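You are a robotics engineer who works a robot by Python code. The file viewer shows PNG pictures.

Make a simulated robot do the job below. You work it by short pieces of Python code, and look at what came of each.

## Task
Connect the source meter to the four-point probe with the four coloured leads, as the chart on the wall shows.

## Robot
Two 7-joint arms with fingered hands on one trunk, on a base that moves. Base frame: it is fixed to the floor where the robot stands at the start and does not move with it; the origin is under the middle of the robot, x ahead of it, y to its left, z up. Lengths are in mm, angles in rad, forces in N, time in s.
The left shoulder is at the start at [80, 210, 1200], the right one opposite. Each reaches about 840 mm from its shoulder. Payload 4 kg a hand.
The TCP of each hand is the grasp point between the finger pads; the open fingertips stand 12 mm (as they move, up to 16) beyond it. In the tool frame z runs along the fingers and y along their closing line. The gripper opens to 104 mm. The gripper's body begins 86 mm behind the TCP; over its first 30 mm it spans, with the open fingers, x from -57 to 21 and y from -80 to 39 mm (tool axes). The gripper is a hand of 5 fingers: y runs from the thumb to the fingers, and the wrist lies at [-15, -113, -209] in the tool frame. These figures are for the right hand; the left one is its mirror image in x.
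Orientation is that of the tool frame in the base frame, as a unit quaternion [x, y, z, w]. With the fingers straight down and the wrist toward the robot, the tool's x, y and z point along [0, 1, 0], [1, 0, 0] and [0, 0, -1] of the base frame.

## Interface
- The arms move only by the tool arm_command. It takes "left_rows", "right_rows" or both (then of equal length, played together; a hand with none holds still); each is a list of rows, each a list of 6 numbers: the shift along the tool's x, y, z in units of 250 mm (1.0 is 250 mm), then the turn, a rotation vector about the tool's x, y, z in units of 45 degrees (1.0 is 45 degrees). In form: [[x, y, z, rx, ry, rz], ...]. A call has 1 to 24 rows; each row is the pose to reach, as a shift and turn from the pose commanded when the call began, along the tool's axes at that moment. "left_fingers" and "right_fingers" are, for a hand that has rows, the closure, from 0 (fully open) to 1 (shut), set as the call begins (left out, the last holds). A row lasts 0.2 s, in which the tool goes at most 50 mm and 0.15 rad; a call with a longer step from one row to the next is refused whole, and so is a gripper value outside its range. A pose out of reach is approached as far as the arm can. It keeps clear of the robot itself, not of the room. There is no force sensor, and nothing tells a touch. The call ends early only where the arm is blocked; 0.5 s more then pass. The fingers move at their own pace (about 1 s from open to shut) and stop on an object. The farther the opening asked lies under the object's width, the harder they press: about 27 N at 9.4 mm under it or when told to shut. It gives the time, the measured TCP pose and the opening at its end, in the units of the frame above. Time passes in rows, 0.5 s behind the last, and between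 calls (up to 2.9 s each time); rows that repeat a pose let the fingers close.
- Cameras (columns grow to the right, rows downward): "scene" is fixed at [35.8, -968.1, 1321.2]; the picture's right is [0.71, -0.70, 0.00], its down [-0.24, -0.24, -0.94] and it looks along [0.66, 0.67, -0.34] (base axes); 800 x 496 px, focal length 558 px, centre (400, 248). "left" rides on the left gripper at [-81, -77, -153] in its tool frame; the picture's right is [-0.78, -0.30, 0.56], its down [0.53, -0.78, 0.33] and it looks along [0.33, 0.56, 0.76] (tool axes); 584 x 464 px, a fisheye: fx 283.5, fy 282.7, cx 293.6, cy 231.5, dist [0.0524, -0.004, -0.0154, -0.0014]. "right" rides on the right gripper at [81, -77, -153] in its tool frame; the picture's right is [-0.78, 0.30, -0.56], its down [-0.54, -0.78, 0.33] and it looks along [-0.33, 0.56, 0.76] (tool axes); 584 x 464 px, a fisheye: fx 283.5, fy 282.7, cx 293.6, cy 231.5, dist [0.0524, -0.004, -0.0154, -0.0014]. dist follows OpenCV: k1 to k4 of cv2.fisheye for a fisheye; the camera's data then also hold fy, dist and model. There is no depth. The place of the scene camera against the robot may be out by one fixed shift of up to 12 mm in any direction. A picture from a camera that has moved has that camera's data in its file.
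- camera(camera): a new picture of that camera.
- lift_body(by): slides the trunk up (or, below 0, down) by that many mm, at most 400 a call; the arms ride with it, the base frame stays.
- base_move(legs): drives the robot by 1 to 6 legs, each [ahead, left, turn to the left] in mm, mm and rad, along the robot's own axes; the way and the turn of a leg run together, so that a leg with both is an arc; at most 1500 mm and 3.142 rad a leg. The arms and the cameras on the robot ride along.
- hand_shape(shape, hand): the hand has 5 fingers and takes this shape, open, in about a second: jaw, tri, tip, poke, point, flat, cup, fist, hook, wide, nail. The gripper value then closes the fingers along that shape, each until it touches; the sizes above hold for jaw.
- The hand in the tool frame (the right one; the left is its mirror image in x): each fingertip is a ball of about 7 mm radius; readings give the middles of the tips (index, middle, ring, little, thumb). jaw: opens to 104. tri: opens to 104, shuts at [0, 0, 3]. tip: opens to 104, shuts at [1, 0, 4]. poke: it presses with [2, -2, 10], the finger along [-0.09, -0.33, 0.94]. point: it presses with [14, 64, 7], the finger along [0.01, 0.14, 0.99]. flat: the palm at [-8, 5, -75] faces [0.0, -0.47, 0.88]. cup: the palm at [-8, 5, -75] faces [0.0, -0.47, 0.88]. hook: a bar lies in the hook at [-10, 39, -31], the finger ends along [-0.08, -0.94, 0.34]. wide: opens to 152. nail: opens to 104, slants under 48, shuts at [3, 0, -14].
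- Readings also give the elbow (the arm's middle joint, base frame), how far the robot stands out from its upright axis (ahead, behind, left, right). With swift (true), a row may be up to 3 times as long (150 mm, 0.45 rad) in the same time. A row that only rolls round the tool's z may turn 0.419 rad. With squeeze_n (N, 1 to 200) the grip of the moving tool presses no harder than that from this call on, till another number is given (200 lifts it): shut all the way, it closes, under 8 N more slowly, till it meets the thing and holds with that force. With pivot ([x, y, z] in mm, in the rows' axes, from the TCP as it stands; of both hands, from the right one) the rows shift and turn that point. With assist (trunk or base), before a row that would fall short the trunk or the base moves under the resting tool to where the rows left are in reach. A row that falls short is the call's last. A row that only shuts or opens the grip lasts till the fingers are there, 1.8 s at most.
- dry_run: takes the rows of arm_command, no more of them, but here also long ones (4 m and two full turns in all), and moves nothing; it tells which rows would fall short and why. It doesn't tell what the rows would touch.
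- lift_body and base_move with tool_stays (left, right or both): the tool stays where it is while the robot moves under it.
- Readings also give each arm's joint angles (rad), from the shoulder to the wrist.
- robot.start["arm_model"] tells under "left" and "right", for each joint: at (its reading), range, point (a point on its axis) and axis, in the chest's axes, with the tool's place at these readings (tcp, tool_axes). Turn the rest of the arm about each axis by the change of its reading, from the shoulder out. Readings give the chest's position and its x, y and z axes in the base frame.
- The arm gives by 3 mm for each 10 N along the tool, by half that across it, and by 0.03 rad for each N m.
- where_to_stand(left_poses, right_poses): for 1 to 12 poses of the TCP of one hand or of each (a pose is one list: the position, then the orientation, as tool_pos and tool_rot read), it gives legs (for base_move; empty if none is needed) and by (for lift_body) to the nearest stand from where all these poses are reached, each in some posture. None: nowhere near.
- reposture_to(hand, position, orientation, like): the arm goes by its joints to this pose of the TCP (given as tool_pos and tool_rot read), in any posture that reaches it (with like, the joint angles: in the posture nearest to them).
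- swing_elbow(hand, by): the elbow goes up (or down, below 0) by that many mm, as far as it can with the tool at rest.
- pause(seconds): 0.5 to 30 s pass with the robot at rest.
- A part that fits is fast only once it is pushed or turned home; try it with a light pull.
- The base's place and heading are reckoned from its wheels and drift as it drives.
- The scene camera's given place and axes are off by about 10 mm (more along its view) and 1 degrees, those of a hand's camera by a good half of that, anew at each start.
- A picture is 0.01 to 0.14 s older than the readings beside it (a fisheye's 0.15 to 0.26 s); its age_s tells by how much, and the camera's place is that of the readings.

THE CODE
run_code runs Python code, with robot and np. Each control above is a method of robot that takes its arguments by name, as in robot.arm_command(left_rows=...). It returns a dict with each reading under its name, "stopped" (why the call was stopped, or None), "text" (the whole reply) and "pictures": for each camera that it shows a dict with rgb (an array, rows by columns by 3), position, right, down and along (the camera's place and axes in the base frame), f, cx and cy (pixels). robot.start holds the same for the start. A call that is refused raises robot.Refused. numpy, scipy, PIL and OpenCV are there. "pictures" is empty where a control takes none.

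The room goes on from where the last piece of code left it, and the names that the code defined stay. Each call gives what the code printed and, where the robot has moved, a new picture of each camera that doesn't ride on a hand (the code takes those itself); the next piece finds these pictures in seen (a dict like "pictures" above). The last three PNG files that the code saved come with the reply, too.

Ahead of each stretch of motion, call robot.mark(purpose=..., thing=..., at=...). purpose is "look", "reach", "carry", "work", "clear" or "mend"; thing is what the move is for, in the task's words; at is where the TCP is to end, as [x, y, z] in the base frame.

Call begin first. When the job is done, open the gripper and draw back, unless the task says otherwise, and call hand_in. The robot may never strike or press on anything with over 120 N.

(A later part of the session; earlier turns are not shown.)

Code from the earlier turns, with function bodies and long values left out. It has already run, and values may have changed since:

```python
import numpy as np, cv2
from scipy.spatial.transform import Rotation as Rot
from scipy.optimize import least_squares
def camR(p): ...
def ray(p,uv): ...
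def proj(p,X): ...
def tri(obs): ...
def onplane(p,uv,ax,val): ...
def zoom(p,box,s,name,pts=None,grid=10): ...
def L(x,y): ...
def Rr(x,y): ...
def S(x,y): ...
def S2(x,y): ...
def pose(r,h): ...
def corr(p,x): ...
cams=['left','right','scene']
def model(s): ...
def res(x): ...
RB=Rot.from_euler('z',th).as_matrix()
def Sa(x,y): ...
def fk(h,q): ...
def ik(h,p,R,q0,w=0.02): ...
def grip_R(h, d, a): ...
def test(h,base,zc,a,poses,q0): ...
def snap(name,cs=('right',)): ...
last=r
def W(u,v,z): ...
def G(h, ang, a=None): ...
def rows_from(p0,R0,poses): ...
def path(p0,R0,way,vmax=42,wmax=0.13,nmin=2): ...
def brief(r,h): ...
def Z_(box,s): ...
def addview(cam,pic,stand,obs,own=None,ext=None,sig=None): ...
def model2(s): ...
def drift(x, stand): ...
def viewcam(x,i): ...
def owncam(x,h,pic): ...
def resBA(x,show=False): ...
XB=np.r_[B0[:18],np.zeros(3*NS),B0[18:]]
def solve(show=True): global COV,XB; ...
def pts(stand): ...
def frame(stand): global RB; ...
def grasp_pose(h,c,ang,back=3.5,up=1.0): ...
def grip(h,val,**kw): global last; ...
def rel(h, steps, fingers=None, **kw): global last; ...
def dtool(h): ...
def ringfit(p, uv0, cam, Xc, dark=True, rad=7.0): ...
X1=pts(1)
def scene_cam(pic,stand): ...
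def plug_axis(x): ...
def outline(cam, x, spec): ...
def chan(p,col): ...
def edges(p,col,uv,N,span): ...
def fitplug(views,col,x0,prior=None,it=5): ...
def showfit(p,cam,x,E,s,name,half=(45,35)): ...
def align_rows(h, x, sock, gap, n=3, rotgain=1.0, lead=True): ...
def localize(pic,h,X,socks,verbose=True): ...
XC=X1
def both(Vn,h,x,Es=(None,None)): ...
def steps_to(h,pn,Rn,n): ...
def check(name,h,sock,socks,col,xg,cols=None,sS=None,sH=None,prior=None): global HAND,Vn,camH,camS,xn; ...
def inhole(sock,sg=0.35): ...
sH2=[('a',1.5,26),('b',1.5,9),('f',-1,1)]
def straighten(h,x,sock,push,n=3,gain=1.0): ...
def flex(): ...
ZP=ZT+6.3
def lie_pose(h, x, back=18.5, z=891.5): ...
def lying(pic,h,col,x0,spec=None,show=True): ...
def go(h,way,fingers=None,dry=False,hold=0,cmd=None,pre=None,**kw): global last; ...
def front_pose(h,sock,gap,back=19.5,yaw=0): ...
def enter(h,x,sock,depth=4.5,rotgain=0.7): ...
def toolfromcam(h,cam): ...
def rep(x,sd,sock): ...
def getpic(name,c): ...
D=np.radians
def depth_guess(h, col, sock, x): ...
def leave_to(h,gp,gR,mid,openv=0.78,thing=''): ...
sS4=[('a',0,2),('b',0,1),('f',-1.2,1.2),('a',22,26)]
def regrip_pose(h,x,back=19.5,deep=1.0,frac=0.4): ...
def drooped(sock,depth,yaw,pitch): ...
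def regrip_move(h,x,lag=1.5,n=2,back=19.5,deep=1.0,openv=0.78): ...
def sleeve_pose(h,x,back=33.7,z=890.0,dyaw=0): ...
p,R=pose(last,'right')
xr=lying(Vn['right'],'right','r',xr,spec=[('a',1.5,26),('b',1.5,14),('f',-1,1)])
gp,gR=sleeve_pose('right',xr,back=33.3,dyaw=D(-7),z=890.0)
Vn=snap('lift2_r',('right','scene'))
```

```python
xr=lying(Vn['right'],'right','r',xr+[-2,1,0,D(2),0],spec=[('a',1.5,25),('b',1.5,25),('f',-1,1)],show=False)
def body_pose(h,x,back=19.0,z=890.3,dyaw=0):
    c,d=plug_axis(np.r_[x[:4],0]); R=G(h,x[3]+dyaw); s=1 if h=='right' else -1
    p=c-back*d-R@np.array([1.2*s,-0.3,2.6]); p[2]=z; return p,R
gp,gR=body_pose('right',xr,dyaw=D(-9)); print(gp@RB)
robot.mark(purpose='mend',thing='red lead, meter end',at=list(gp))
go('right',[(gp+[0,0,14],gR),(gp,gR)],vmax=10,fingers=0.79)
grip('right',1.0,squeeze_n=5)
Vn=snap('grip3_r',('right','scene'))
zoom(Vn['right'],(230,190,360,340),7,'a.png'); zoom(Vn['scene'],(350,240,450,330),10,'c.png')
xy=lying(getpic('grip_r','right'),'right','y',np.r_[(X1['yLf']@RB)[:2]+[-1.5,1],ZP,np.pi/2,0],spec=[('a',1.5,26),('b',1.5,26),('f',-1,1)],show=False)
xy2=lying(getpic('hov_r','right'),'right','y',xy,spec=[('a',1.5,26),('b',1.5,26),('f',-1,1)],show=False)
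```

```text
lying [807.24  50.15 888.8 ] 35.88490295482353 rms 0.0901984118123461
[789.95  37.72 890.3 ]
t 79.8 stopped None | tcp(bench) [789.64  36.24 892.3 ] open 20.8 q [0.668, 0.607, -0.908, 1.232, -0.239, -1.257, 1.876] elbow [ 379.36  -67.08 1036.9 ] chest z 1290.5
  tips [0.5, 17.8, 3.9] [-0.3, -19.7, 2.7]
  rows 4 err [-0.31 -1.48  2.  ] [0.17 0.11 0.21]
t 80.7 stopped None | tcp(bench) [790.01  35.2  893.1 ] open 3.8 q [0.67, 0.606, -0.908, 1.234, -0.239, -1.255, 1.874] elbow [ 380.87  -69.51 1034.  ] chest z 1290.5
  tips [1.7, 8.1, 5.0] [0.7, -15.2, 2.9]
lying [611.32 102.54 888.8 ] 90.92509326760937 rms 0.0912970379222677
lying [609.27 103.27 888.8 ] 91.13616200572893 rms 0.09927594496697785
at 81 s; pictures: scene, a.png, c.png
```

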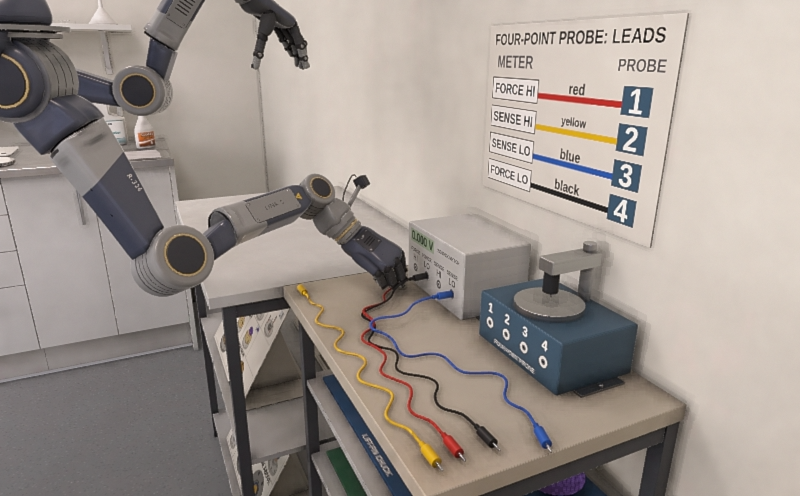

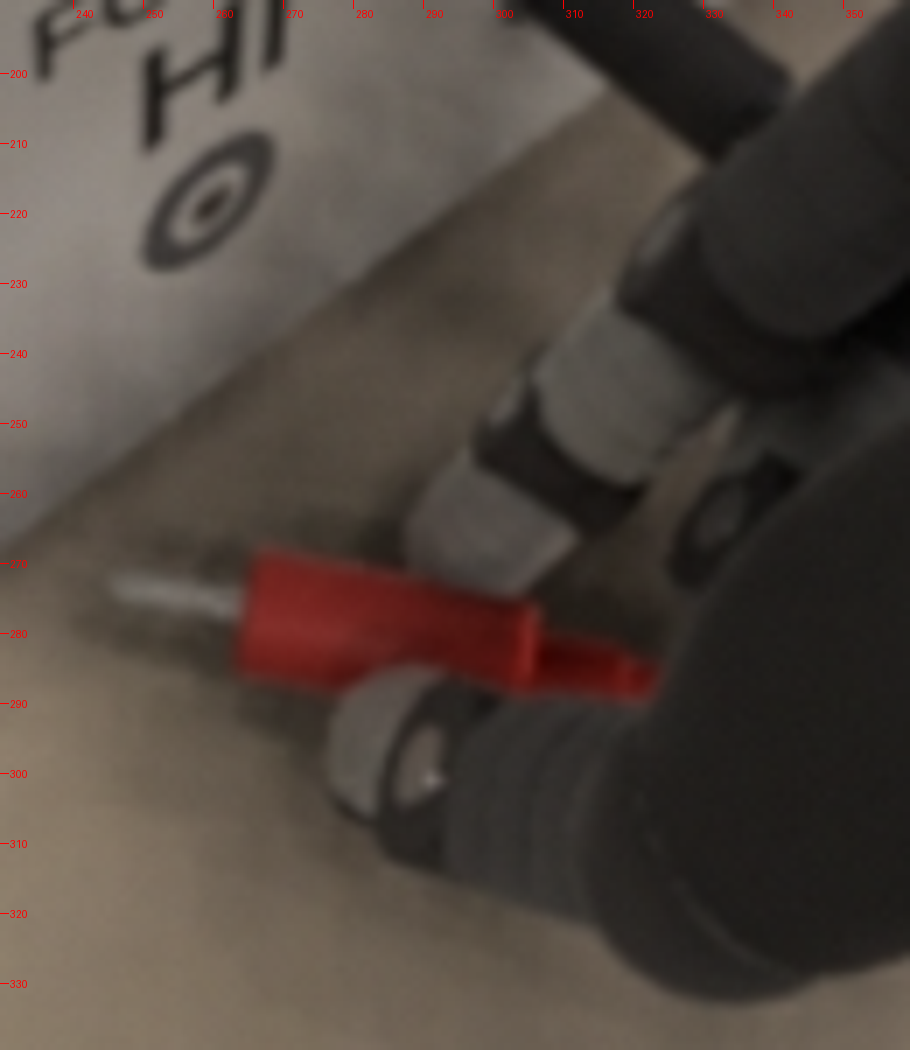

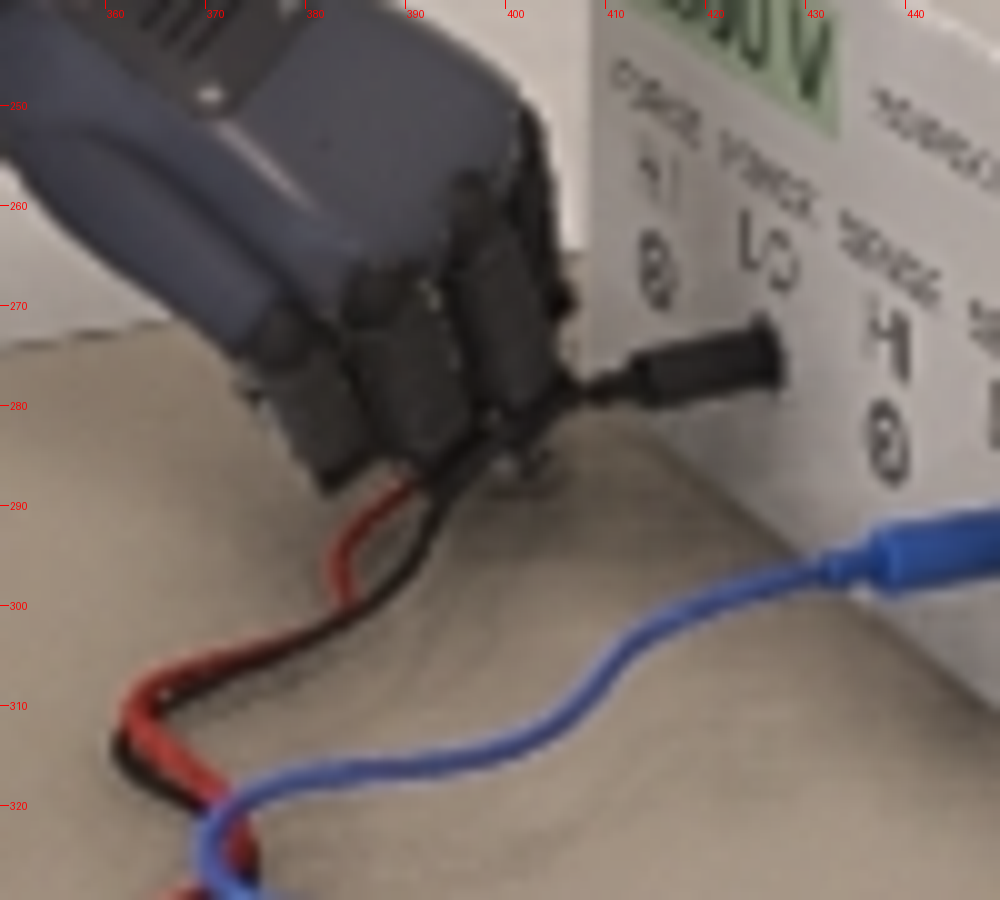

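```python
xy=(xy+xy2)/2; cy,dy=plug_axis(xy); ymid=cy-13.75*dy
sR=G('right',xy[3]-D(4)); sp=ymid-sR@np.array([1.0,-1.2,2.4]); sp[2]=912
robot.mark(purpose='mend',thing='red lead, meter end',at=list(sp-[0,0,11]))
go('right',[(W(740,55,920),G('right',D(42))),(sp+[0,0,6]+RB@[18,-3,0],G('right',D(80))),(sp,sR)],cmd=(gp,gR),pre=[(gp+[0,0,5],gR),(gp+[0,0,13],gR)],vmax=32)
Vn=snap('over_y',('right','scene','left'))
zoom(Vn['right'],(220,220,360,350),8,'a.png'); zoom(Vn['scene'],(275,250,345,320),14,'b.png'); zoom(Vn['left'],(490,270,584,350),9,'c.png')
```

```text
t 83.4 stopped None | tcp(bench) [611.07  85.69 914.6 ] open 4.6 q [1.461, -0.044, -1.023, 1.873, 0.408, -1.192, 0.084] elbow [205.73  13.18 988.4 ] chest z 1289.7
  tips [1.7, 8.1, 5.0] [-0.2, -13.4, 2.7]
  rows 11 err [-0.56 -1.4   2.6 ] [-0.4  -0.27  0.04]
at 83 s; pictures: scene, a.png, b.png, c.png
```

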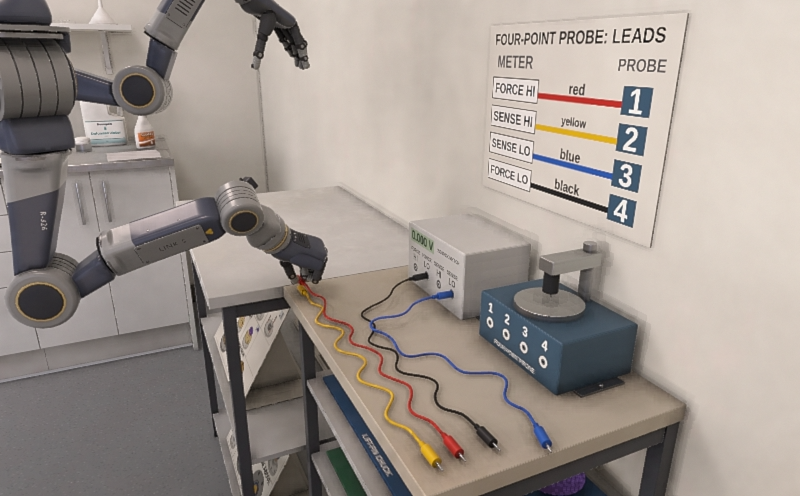

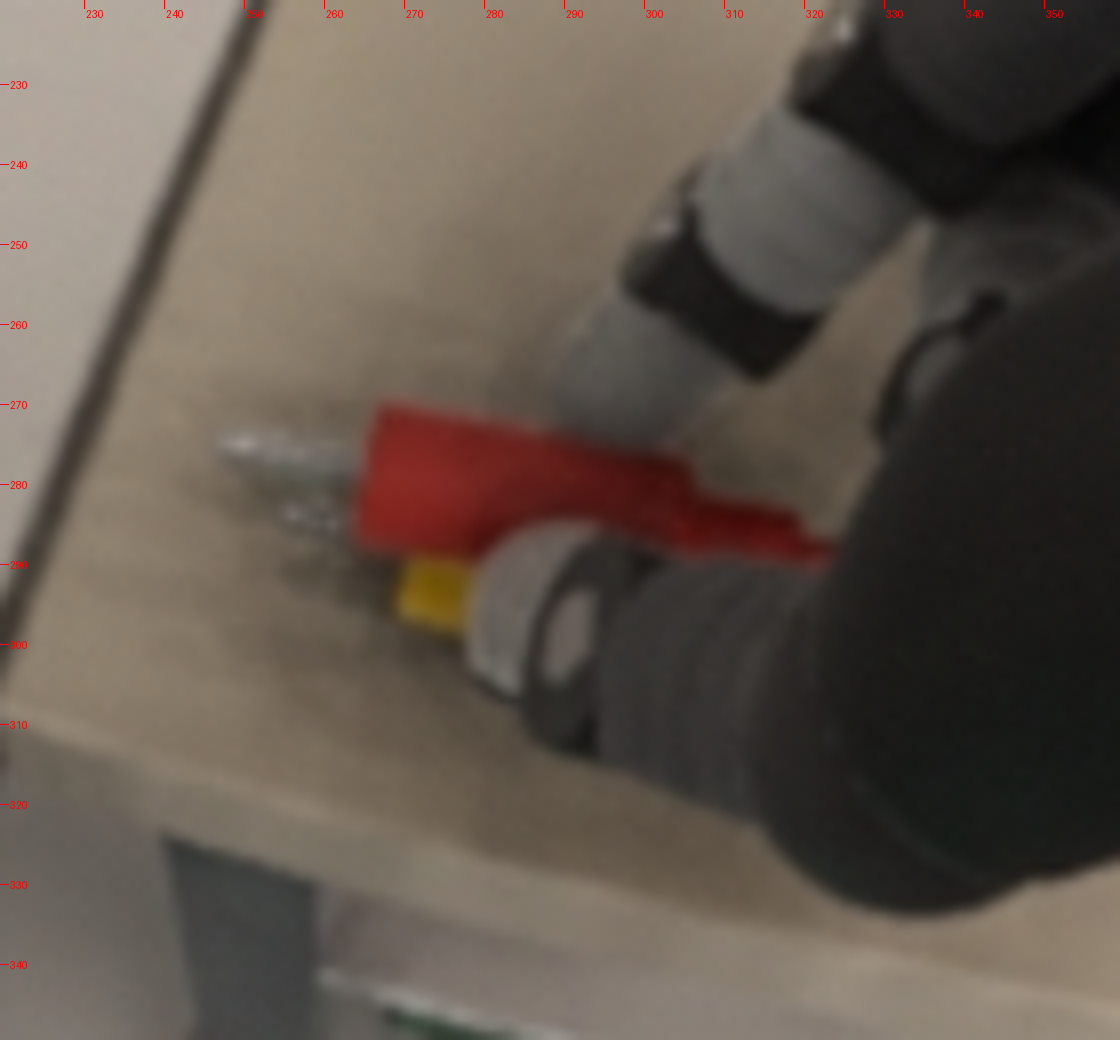

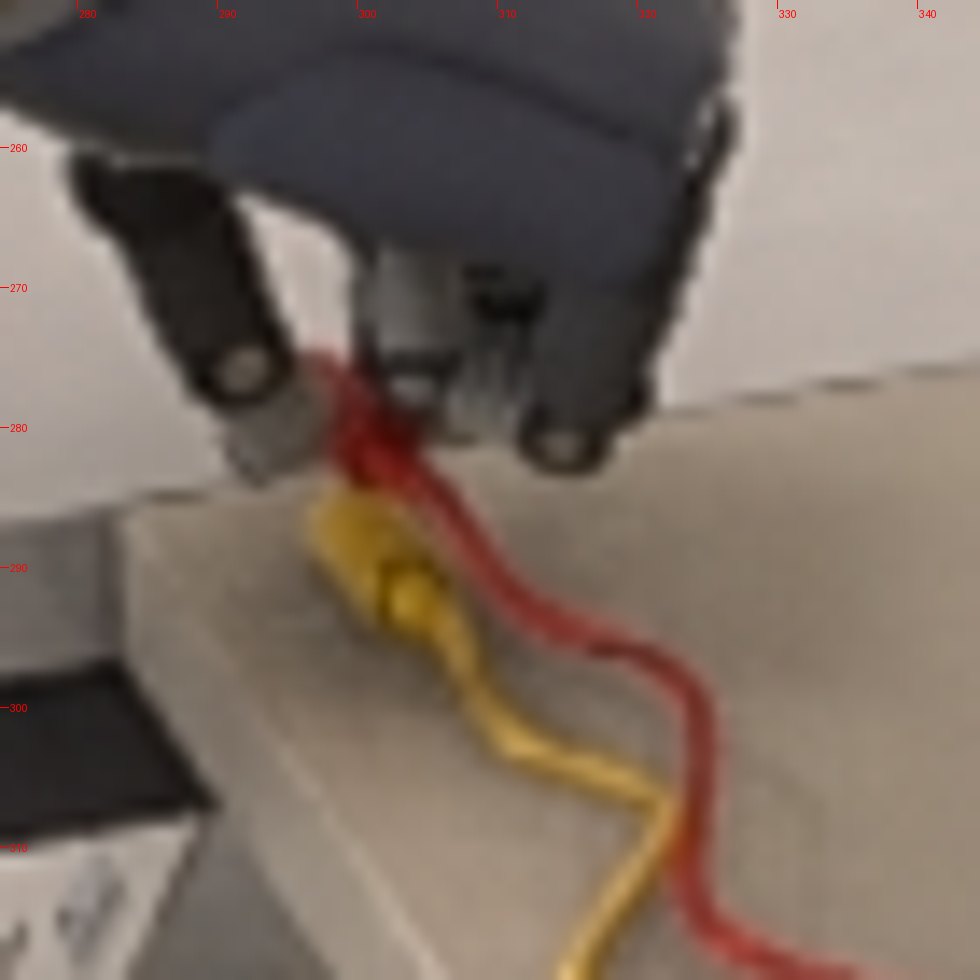

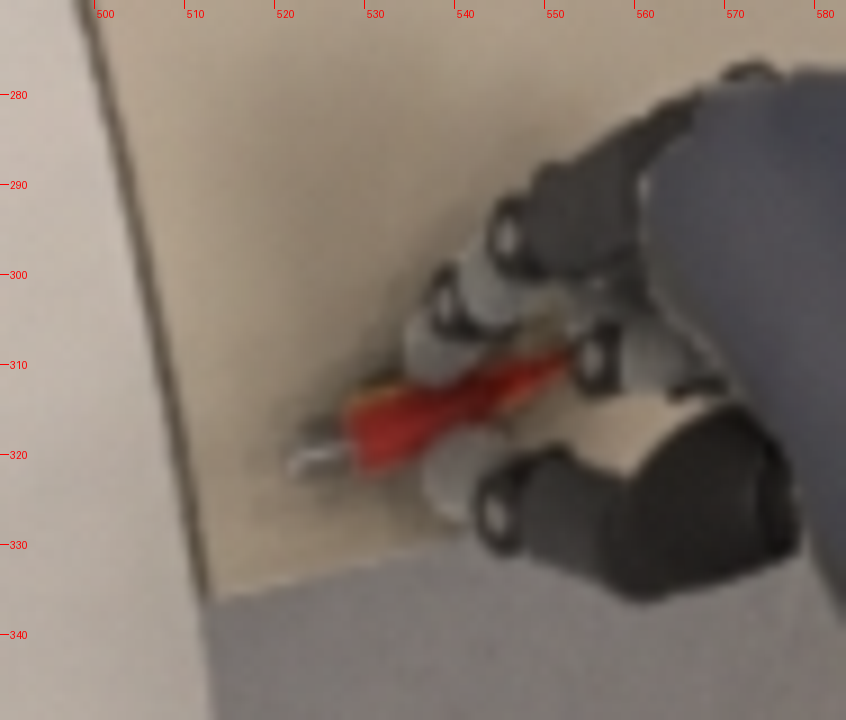

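```python
rel('right',[(0.9,0,-6,0,0,D(-4)),(0.9,0,-10,0,0,D(-5)),(0.9,0,-12.5,0,0,D(-5)),(0.9,0,-14.5,0,0,D(-5))],squeeze_n=4); flex()
Vn=snap('on_y',('right','scene','left'))
zoom(Vn['right'],(220,220,360,350),8,'a.png'); zoom(Vn['scene'],(275,250,345,320),14,'b.png'); zoom(Vn['left'],(490,270,584,350),9,'c.png')
```

```text
t 84.6 stopped None | tcp(bench) [612.9   84.44 903.8 ] open 5.0 q [1.536, -0.136, -1.066, 1.868, 0.318, -1.133, 0.096] elbow [199.06  40.22 993.9 ] chest z 1290.2
  tips [1.7, 8.1, 5.0] [1.0, -13.1, 2.9]
  moved [  1.83  -1.25 -10.8 ]
  chest [140.1, 128.4, 1290.2] [   1.2   -0.3 1000. ]
at 85 s; pictures: scene, a.png, b.png, c.png
```

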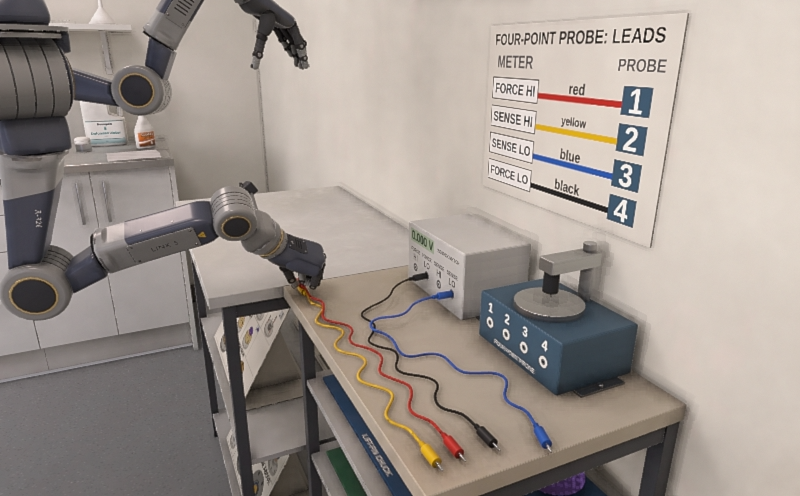

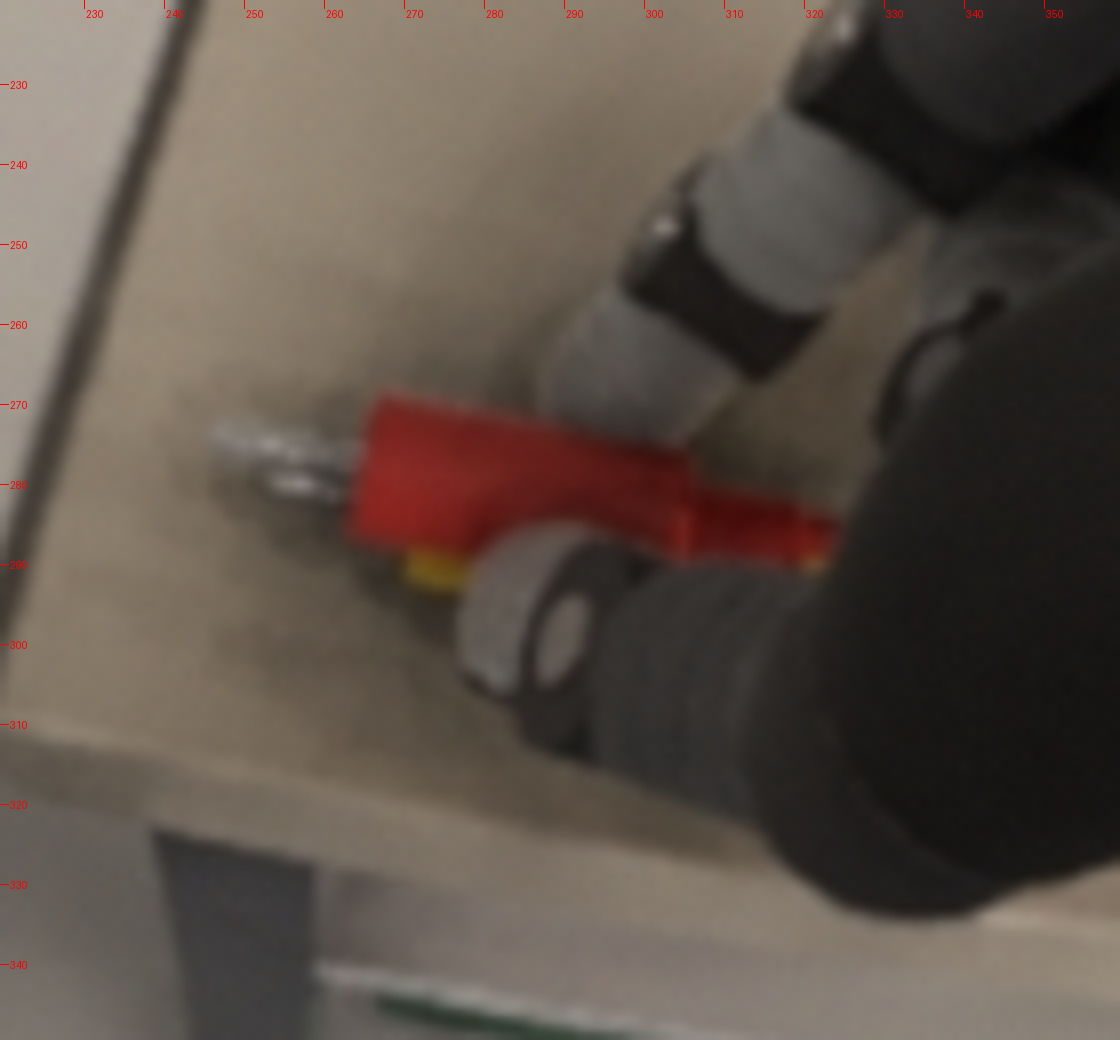

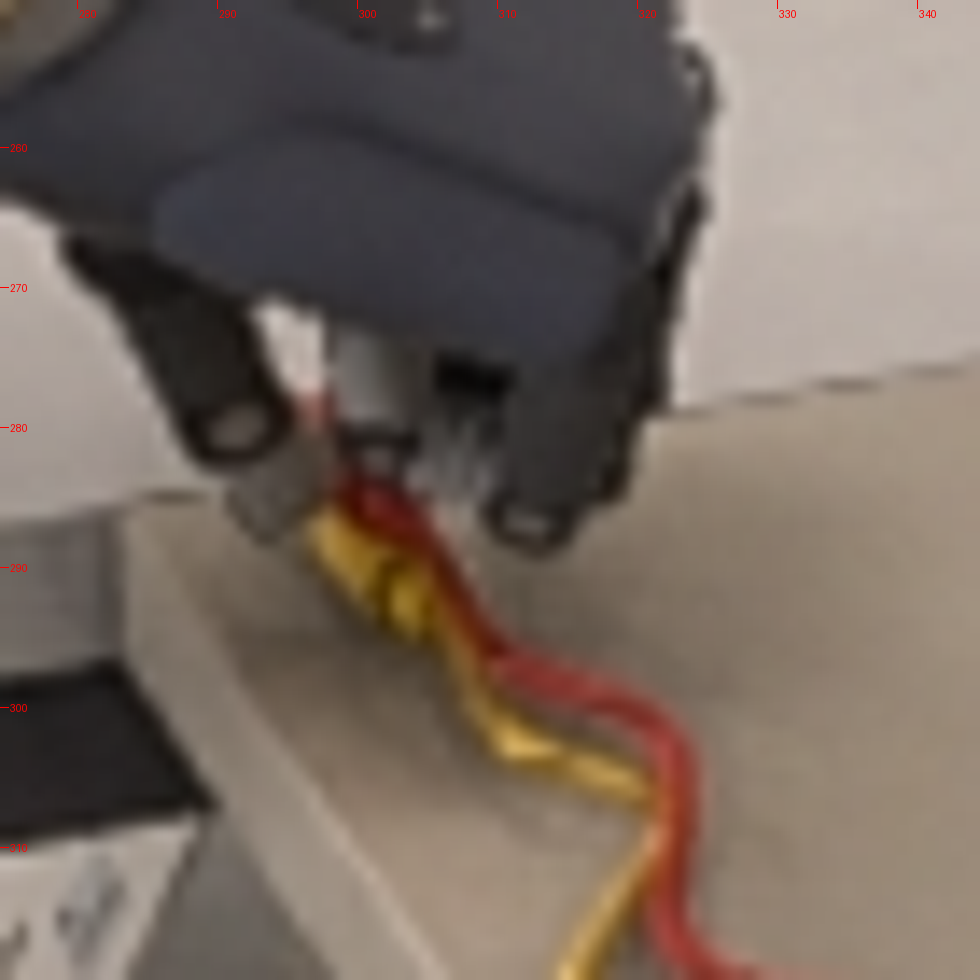

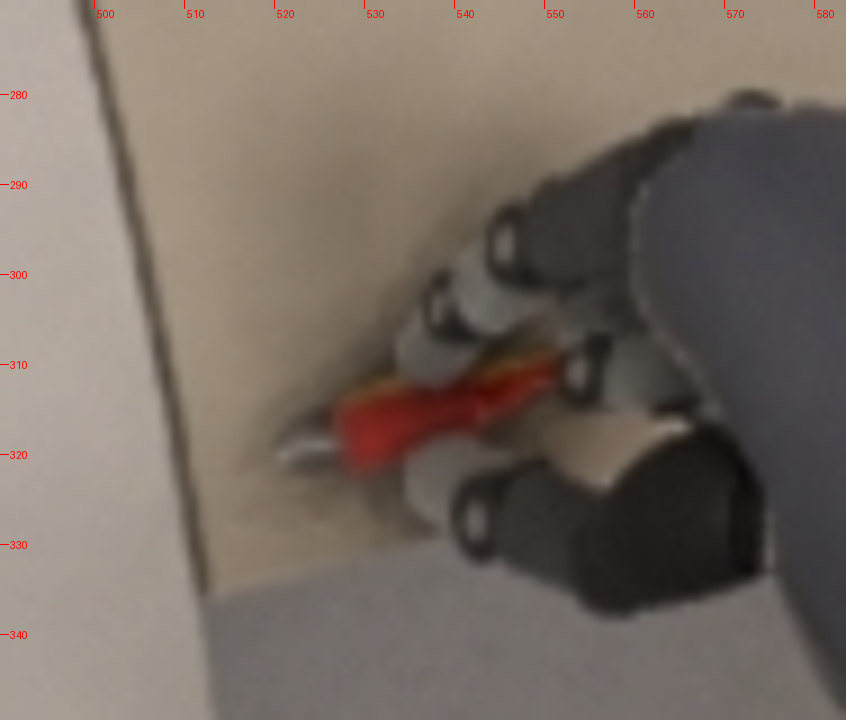

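```python
rel('right',[(0,0,0),(0,0,-0.5)],squeeze_n=1); flex()
Vn=snap('on_y2',('right','scene','left'))
zoom(Vn['right'],(220,220,360,350),8,'a.png'); zoom(Vn['scene'],(275,250,345,320),14,'b.png')
```

```text
t 85.5 stopped None | tcp(bench) [613.53  84.45 897.8 ] open 3.6 q [1.536, -0.14, -1.065, 1.859, 0.314, -1.129, 0.091] elbow [195.48  40.42 991.6 ] chest z 1289.4
  tips [0.4, 8.9, 4.6] [-0.2, -14.1, 4.2]
  moved [ 0.63  0.02 -6.  ]
  chest [143.1, 127.3, 1289.4] [   2.4   -0.9 1000. ]
at 86 s; pictures: scene, a.png, b.png
```

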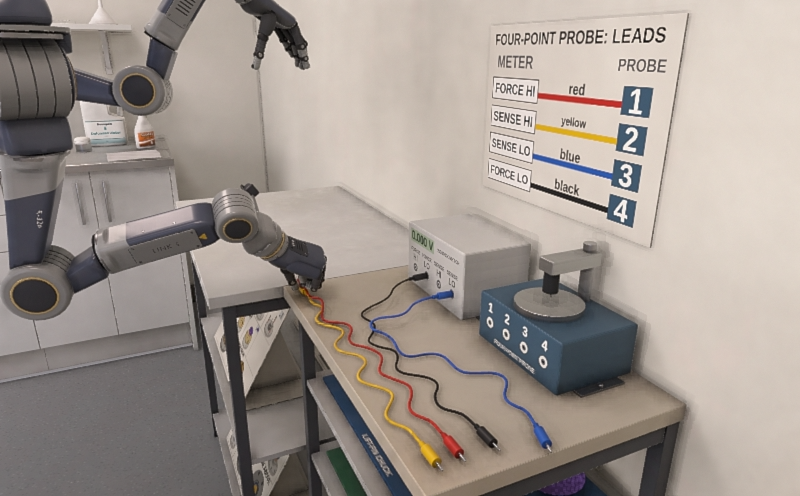

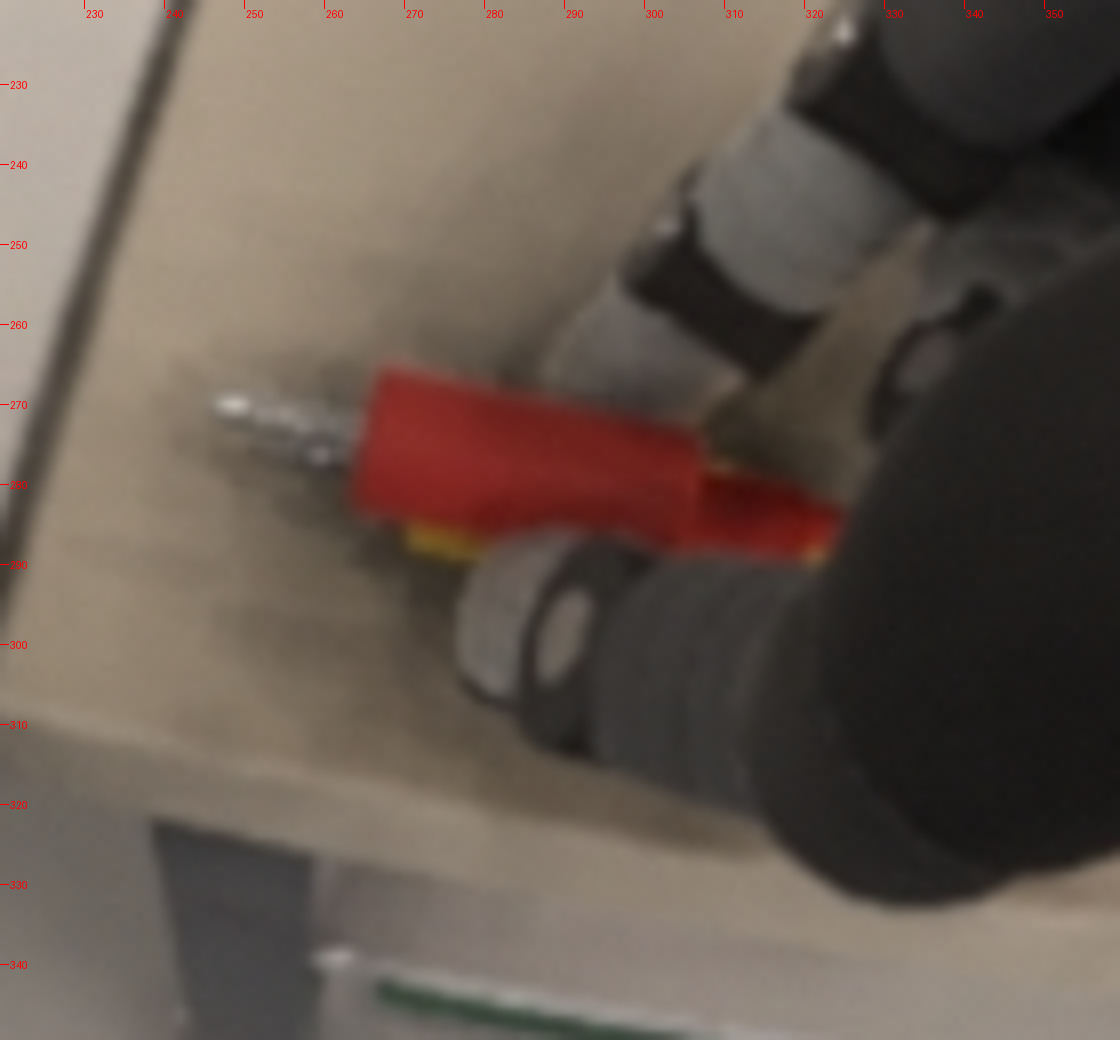

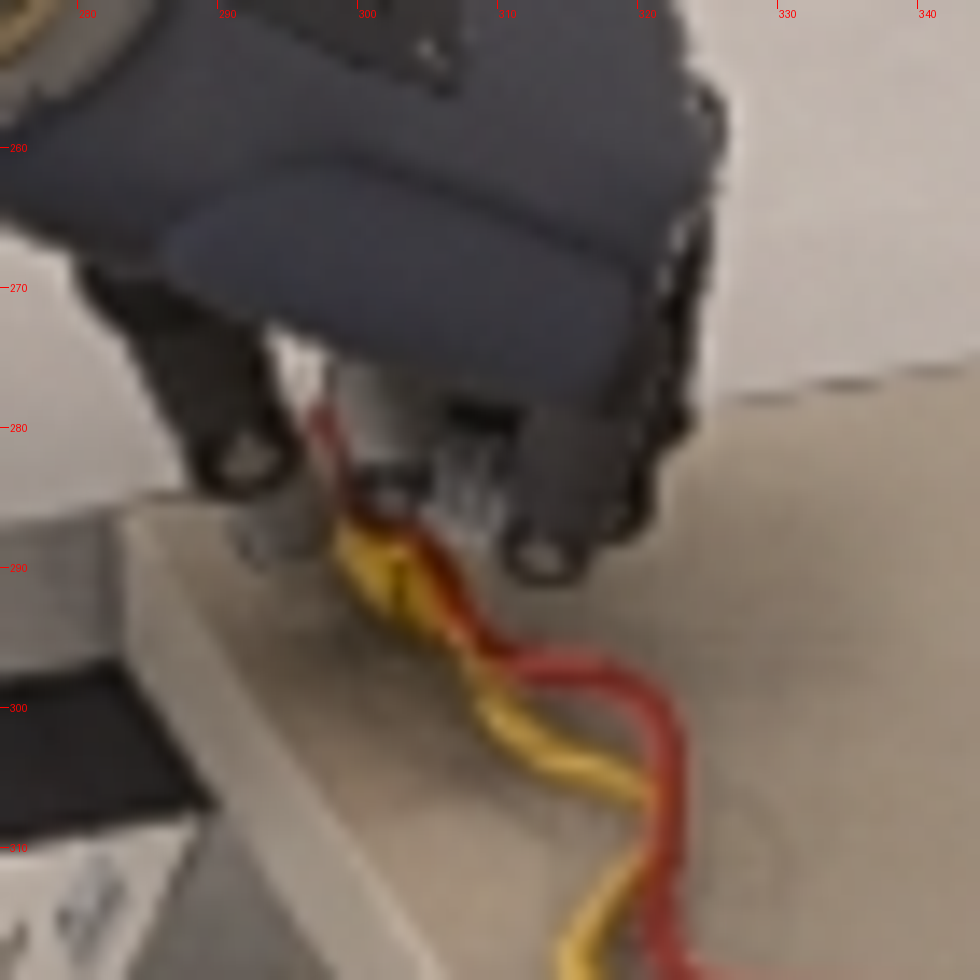

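```python
def front_pose2(h,sock,gap,front_t,yaw):
    # front_t: the plug's front-face centre in the tool frame
    R=G(h,yaw); return XC[sock]-RB@[gap+14,0,0]-R@front_t,R
HAND='right'; camH=corr(Vn['right'],XB[6:12])
x,sd,Es,f=fitplug([(Vn['right'],camH,[('a',1.5,26),('b',1.5,6),('f',-1,1)],0.3,2.5)],'r',np.r_[xy[:2]+[1,3],901.4,D(91),0],prior=lambda y:[(y[2]-901)*10,y[4]*200])
rep(x,sd,X1['FH']); p,R=toolfromcam('right',camH); c,d=plug_axis(x); ft=R.T@(c-p); dt=R.T@d; yaw=np.arcsin(dt[1]); print(ft,np.degrees(yaw))
tp,tR=front_pose2('right','FH',12,ft,yaw); print(tp@RB)
p0,R0=pose(last,'right')
print(robot.dry_run(right_rows=rows_from(p0,R0,[(tp,tR),(tp+RB@[36,0,0],G('right',yaw-D(4)))]))['text'])
robot.mark(purpose='carry',thing='red lead, meter end',at=list(tp))
go('right',[(W(690,66,932),G('right',D(42))),(tp-RB@[12,0,0],tR),(tp,tR)],pre=[(p0,R0),(p0+[0,0,8],R0),(p0+[0,0,18],R0)],vmax=30,squeeze_n=8)
check('pre2_r','right','FH',['FH'],'r',np.r_[X1['FH']@RB-[26,0,0],0,0],sS=sS4)
```

```text
front [609.13 106.82 900.99] yaw/pitch deg [88.81 -0.  ] sd [0.1  0.07 0.1 ] [0.36 0.29]
  socket-tip [221.48 -85.82  18.21]
  in hand: pinch 20.0 behind front, plug 3.6 deep, -2.7 to finger side; dir [ 0.88 -0.11  0.46] | tool by camera - reading [-1.42  0.5   1.16]
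[19.74 -5.92  8.15] -6.5792167559016095
[783.1   31.55 917.14]
every row is in reach
right fingertips at the last pose, as now bent (base frame): [[779.0, -256.0, 913.0], [755.0, -227.0, 958.0], [741.0, -215.0, 956.0], [731.0, -208.0, 957.0], [790.0, -234.0, 913.0]]
t 90.3 stopped None | tcp(bench) [781.49  32.88 918.1 ] open 2.7 q [0.361, 0.812, -0.787, 0.965, -0.243, -1.705, 2.393] elbow [ 442.62  -20.24 1070.7 ] chest z 1289.4
  tips [1.6, 7.9, 5.4] [0.1, -14.3, 2.8]
  rows 21 err [-1.61  1.33  0.96] [ 0.06  0.05 -0.16]
cam corr [-0.12 -0.74  0.04  0.04 -0.01  0.01] res px [-0.01 -0.04]
front [804.29  34.36 919.81] yaw/pitch deg [-0.52  2.7 ] sd [0.12 0.22 0.47] [0.7 1.3]
  socket-tip [12.62  0.76 -1.26]
  in hand: pinch 20.0 behind front, plug 1.7 deep, -1.0 to finger side; dir [ 0.9  -0.1   0.43] | tool by camera - reading [ 1.05 -0.08  0.65]
front [804.18  34.15 919.06] yaw/pitch deg [-1.73 -0.84] sd [0.12 0.18 0.33] [0.69 1.2 ]
  socket-tip [12.73  1.27  0.35]
  in hand: pinch 19.7 behind front, plug 2.2 deep, -1.3 to finger side; dir [ 0.87 -0.08  0.48] | tool by camera - reading [ 1.05 -0.08  0.65]
at 90 s; pictures: scene, a.png
```

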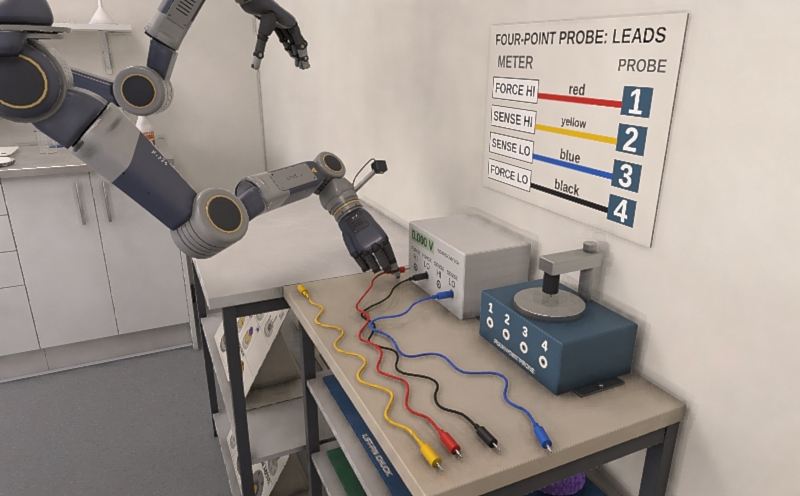

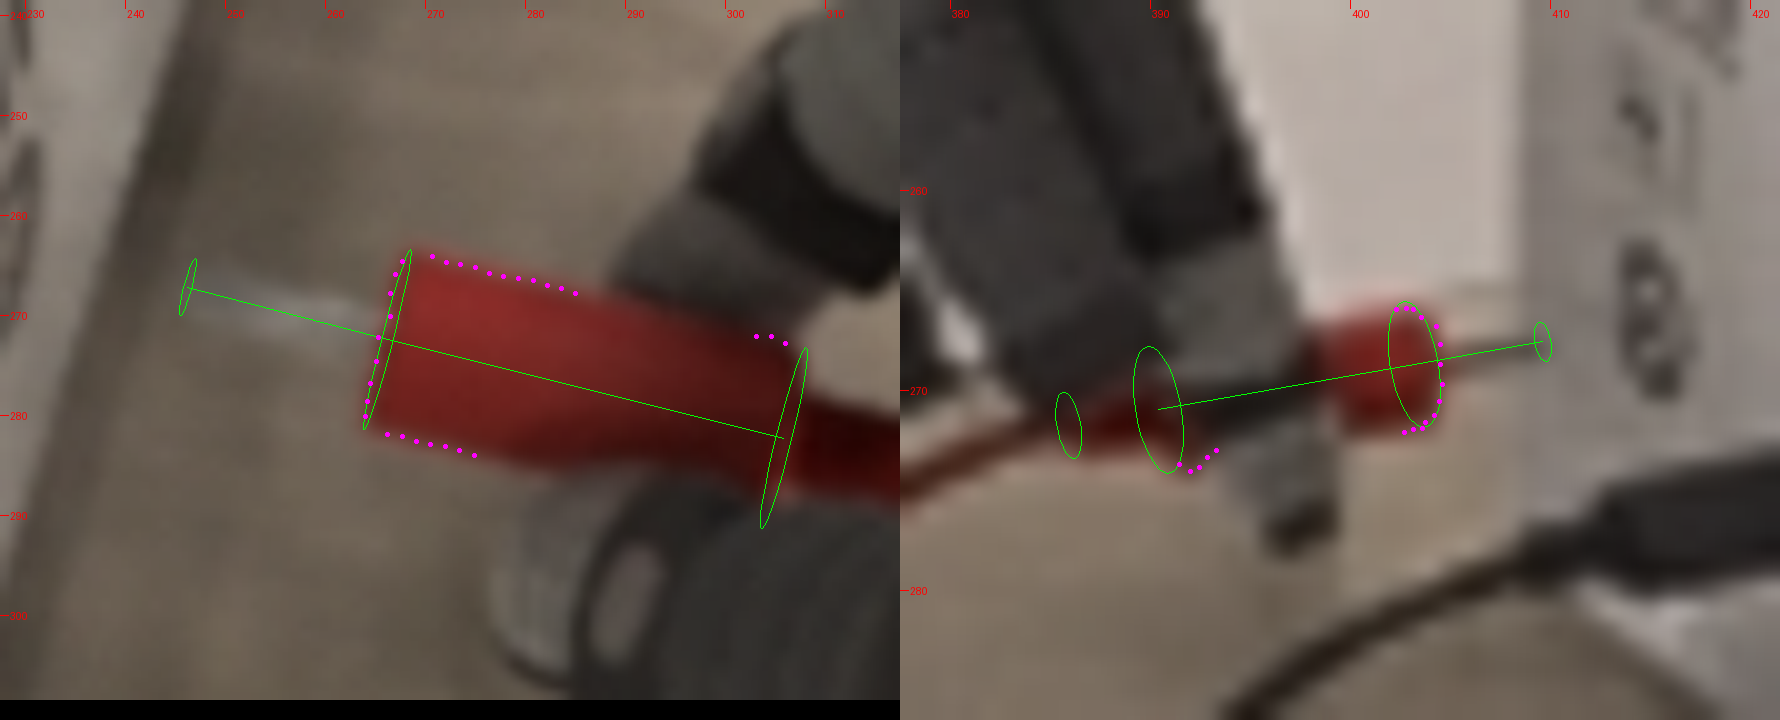

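```python
robot.mark(purpose='work',thing='red lead into FORCE HI',at=list(X1['FH']-RB@[19,0,0]))
enter('right',xn,'FH',depth=4.0,rotgain=0.5)
Vn=snap('in2_r',('right','scene'))
def localize(pic,h,X,socks,verbose=True):
    c=cams.index(h); q0=corr(pic,XB[6*c:6*c+6]); q=q0
    if not socks: return q,{}
    for it in range(2):
        ob={k:ringfit(pic,proj(q,X[k]),q,X[k],dark=k[0]!='P',rad=8.3)[0] for k in socks}
        def r(e): 
            qq=corr(q0,e); return np.r_[e[:3]/0.8,e[3:]/0.002,np.concatenate([(proj(qq,X[k])-ob[k])/0.35 for k in socks])]
        f=least_squares(r,np.zeros(6),x_scale=[1,1,1,.003,.003,.003]); q=corr(q0,f.x)
    if verbose: print('cam corr',f.x*[1,1,1,57.3,57.3,57.3],'res px',f.fun[6:]*.35)
    return q,ob
check(None,'right','FH',[],'r',np.r_[X1['FH']@RB-[11.5,0,0],0,0],sS=[('a',0,5),('b',0,5),('a',24,27)],cols=['r'])
```

```text
align [16.67  0.65 -0.16] [0.   0.47 0.56]
t 91.4 stopped None | tcp(bench) [797.62  33.27 917.2 ] open 2.7 q [0.335, 0.855, -0.771, 0.874, -0.227, -1.653, 2.388] elbow [ 448.95  -12.75 1081.5 ] chest z 1290.4
  tips [1.6, 7.9, 5.4] [0.1, -14.3, 2.8]
  moved [16.12  0.39 -0.9 ]
  chest [143.4, 127.8, 1290.4] [   2.9   -1.1 1000. ]
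front [819.59  34.46 919.02] yaw/pitch deg [-1.12  1.81] sd [0.12 0.16 0.31] [0.63 1.09]
  socket-tip [-2.69  0.81 -0.25]
  in hand: pinch 19.3 behind front, plug 3.5 deep, -2.0 to finger side; dir [ 0.89 -0.09  0.44] | tool by camera - reading [ 0.95 -1.13 -0.7 ]
at 91 s; pictures: scene, a.png
```

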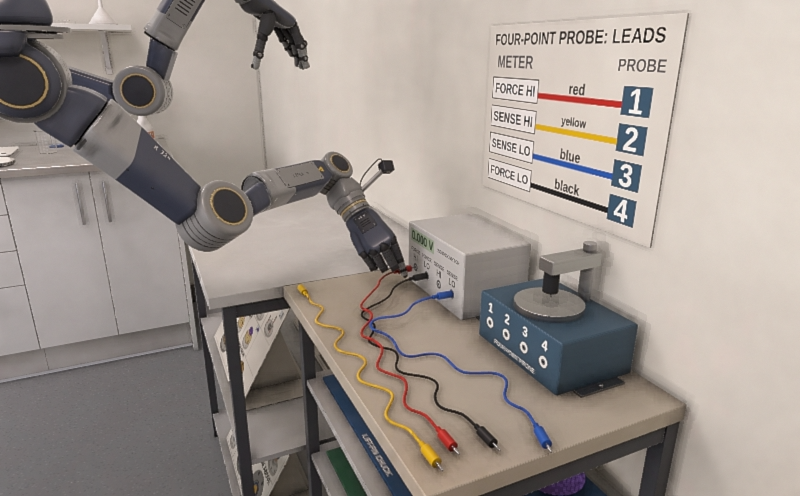

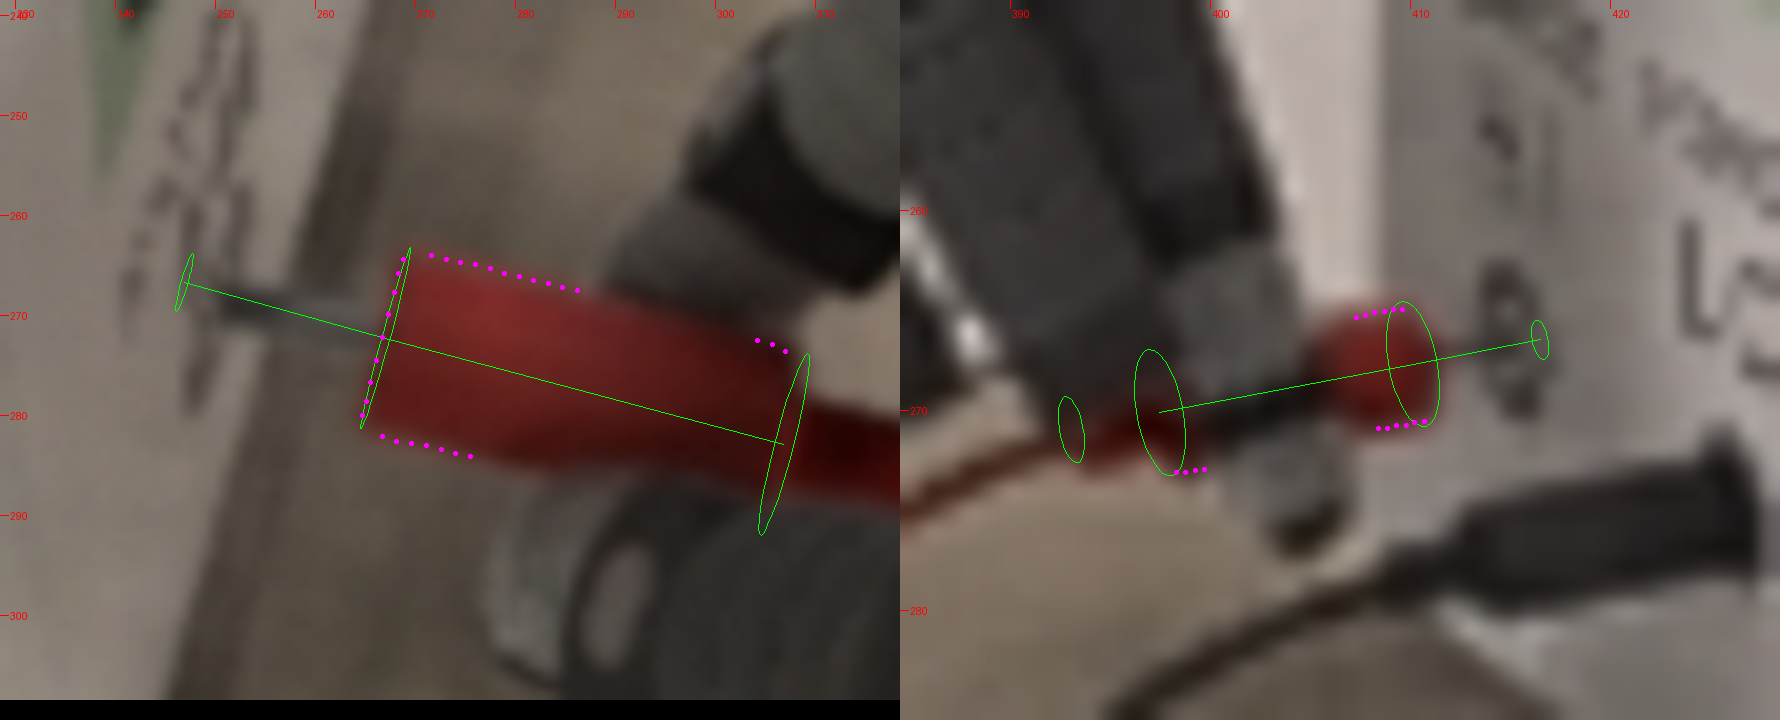

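```python
rel('right',[(1,0.3,0.2),(5,0.9,0.6,0,0,D(-1)),(9,1.4,1.0,0,0,D(-2)),(13,1.8,1.2,0,0,D(-2.5))],squeeze_n=20); flex()
Vn=snap('push_r',('right','scene'))
check(None,'right','FH',[],'r',depth_guess('right','r','FH',xn),sS=[('a',0,3),('b',0,3),('a',24,27)],sH=sH2,cols=['r'],prior=inhole('FH',0.8))
```

```text
t 92.4 stopped None | tcp(bench) [806.68  34.09 916.3 ] open 1.5 q [0.281, 0.916, -0.744, 0.749, -0.204, -1.639, 2.414] elbow [ 461.95   -1.04 1097.2 ] chest z 1290.6
  tips [1.6, 7.9, 5.4] [-2.7, -11.6, 1.7]
  moved [ 9.06  0.82 -0.9 ]
  chest [141.6, 127.5, 1290.6] [   1.7   -0.7 1000. ]
front [827.13  34.19 919.65] yaw/pitch deg [-0.87  0.52] sd [0.12 0.16 0.3 ] [0.59 1.02]
  socket-tip [-10.23   1.02  -0.57]
  in hand: pinch 16.8 behind front, plug 4.2 deep, -0.5 to finger side; dir [ 0.89 -0.13  0.45] | tool by camera - reading [ 1.85 -0.75  0.64]
at 92 s; pictures: scene, a.png
```

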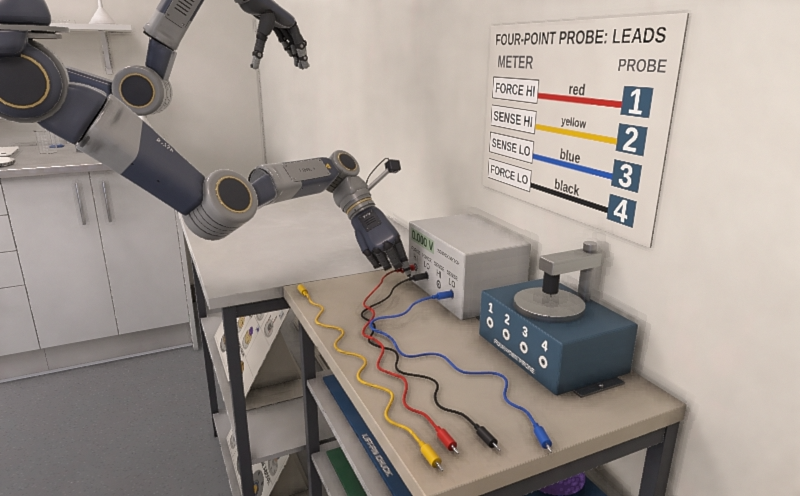

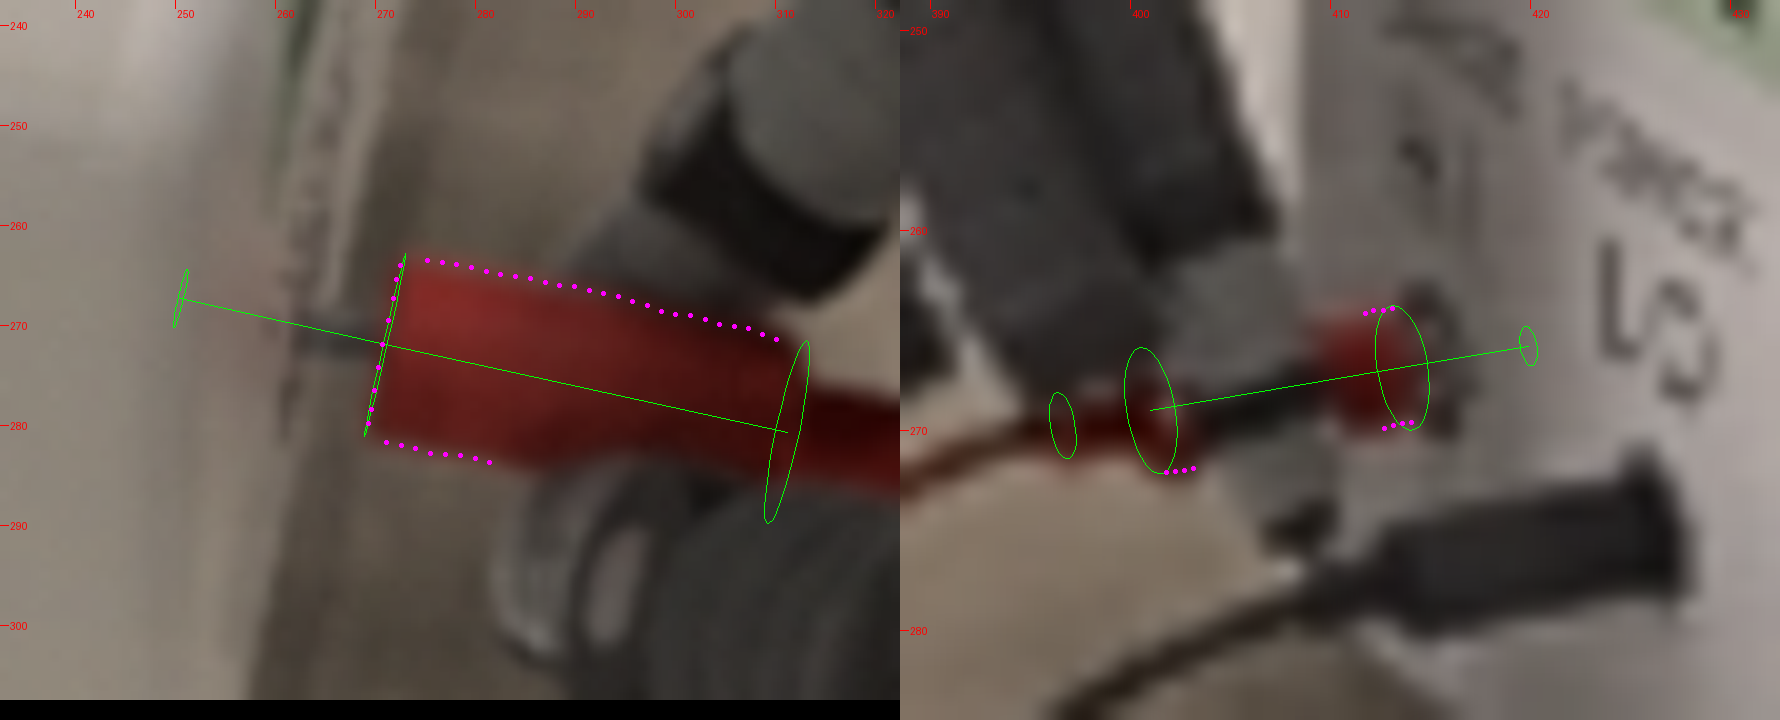

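```python
rel('right',[(4.5,0.2,0.1),(9,0.3,0.2)]); flex()
Vn=snap('home_r',('right','scene'))
camS=scene_cam(Vn['scene'],1); camH=corr(Vn['right'],XB[6:12]); xh=np.r_[X1['FH']@RB,0,0]; both(Vn,'right',xh); zoom(Vn['scene'],(385,248,435,288),20,'b.png')
```

```text
t 93.2 stopped None | tcp(bench) [812.85  34.94 915.1 ] open 1.7 q [0.26, 0.944, -0.733, 0.686, -0.195, -1.613, 2.416] elbow [ 467.86    2.9  1100.3 ] chest z 1288.9
  tips [0.9, 7.0, 4.6] [-2.8, -10.5, 2.2]
  moved [ 6.18  0.85 -1.2 ]
  chest [138.5, 128.6, 1288.9] [   0.9   -0.3 1000. ]
at 93 s; pictures: scene, a.png, b.png
```

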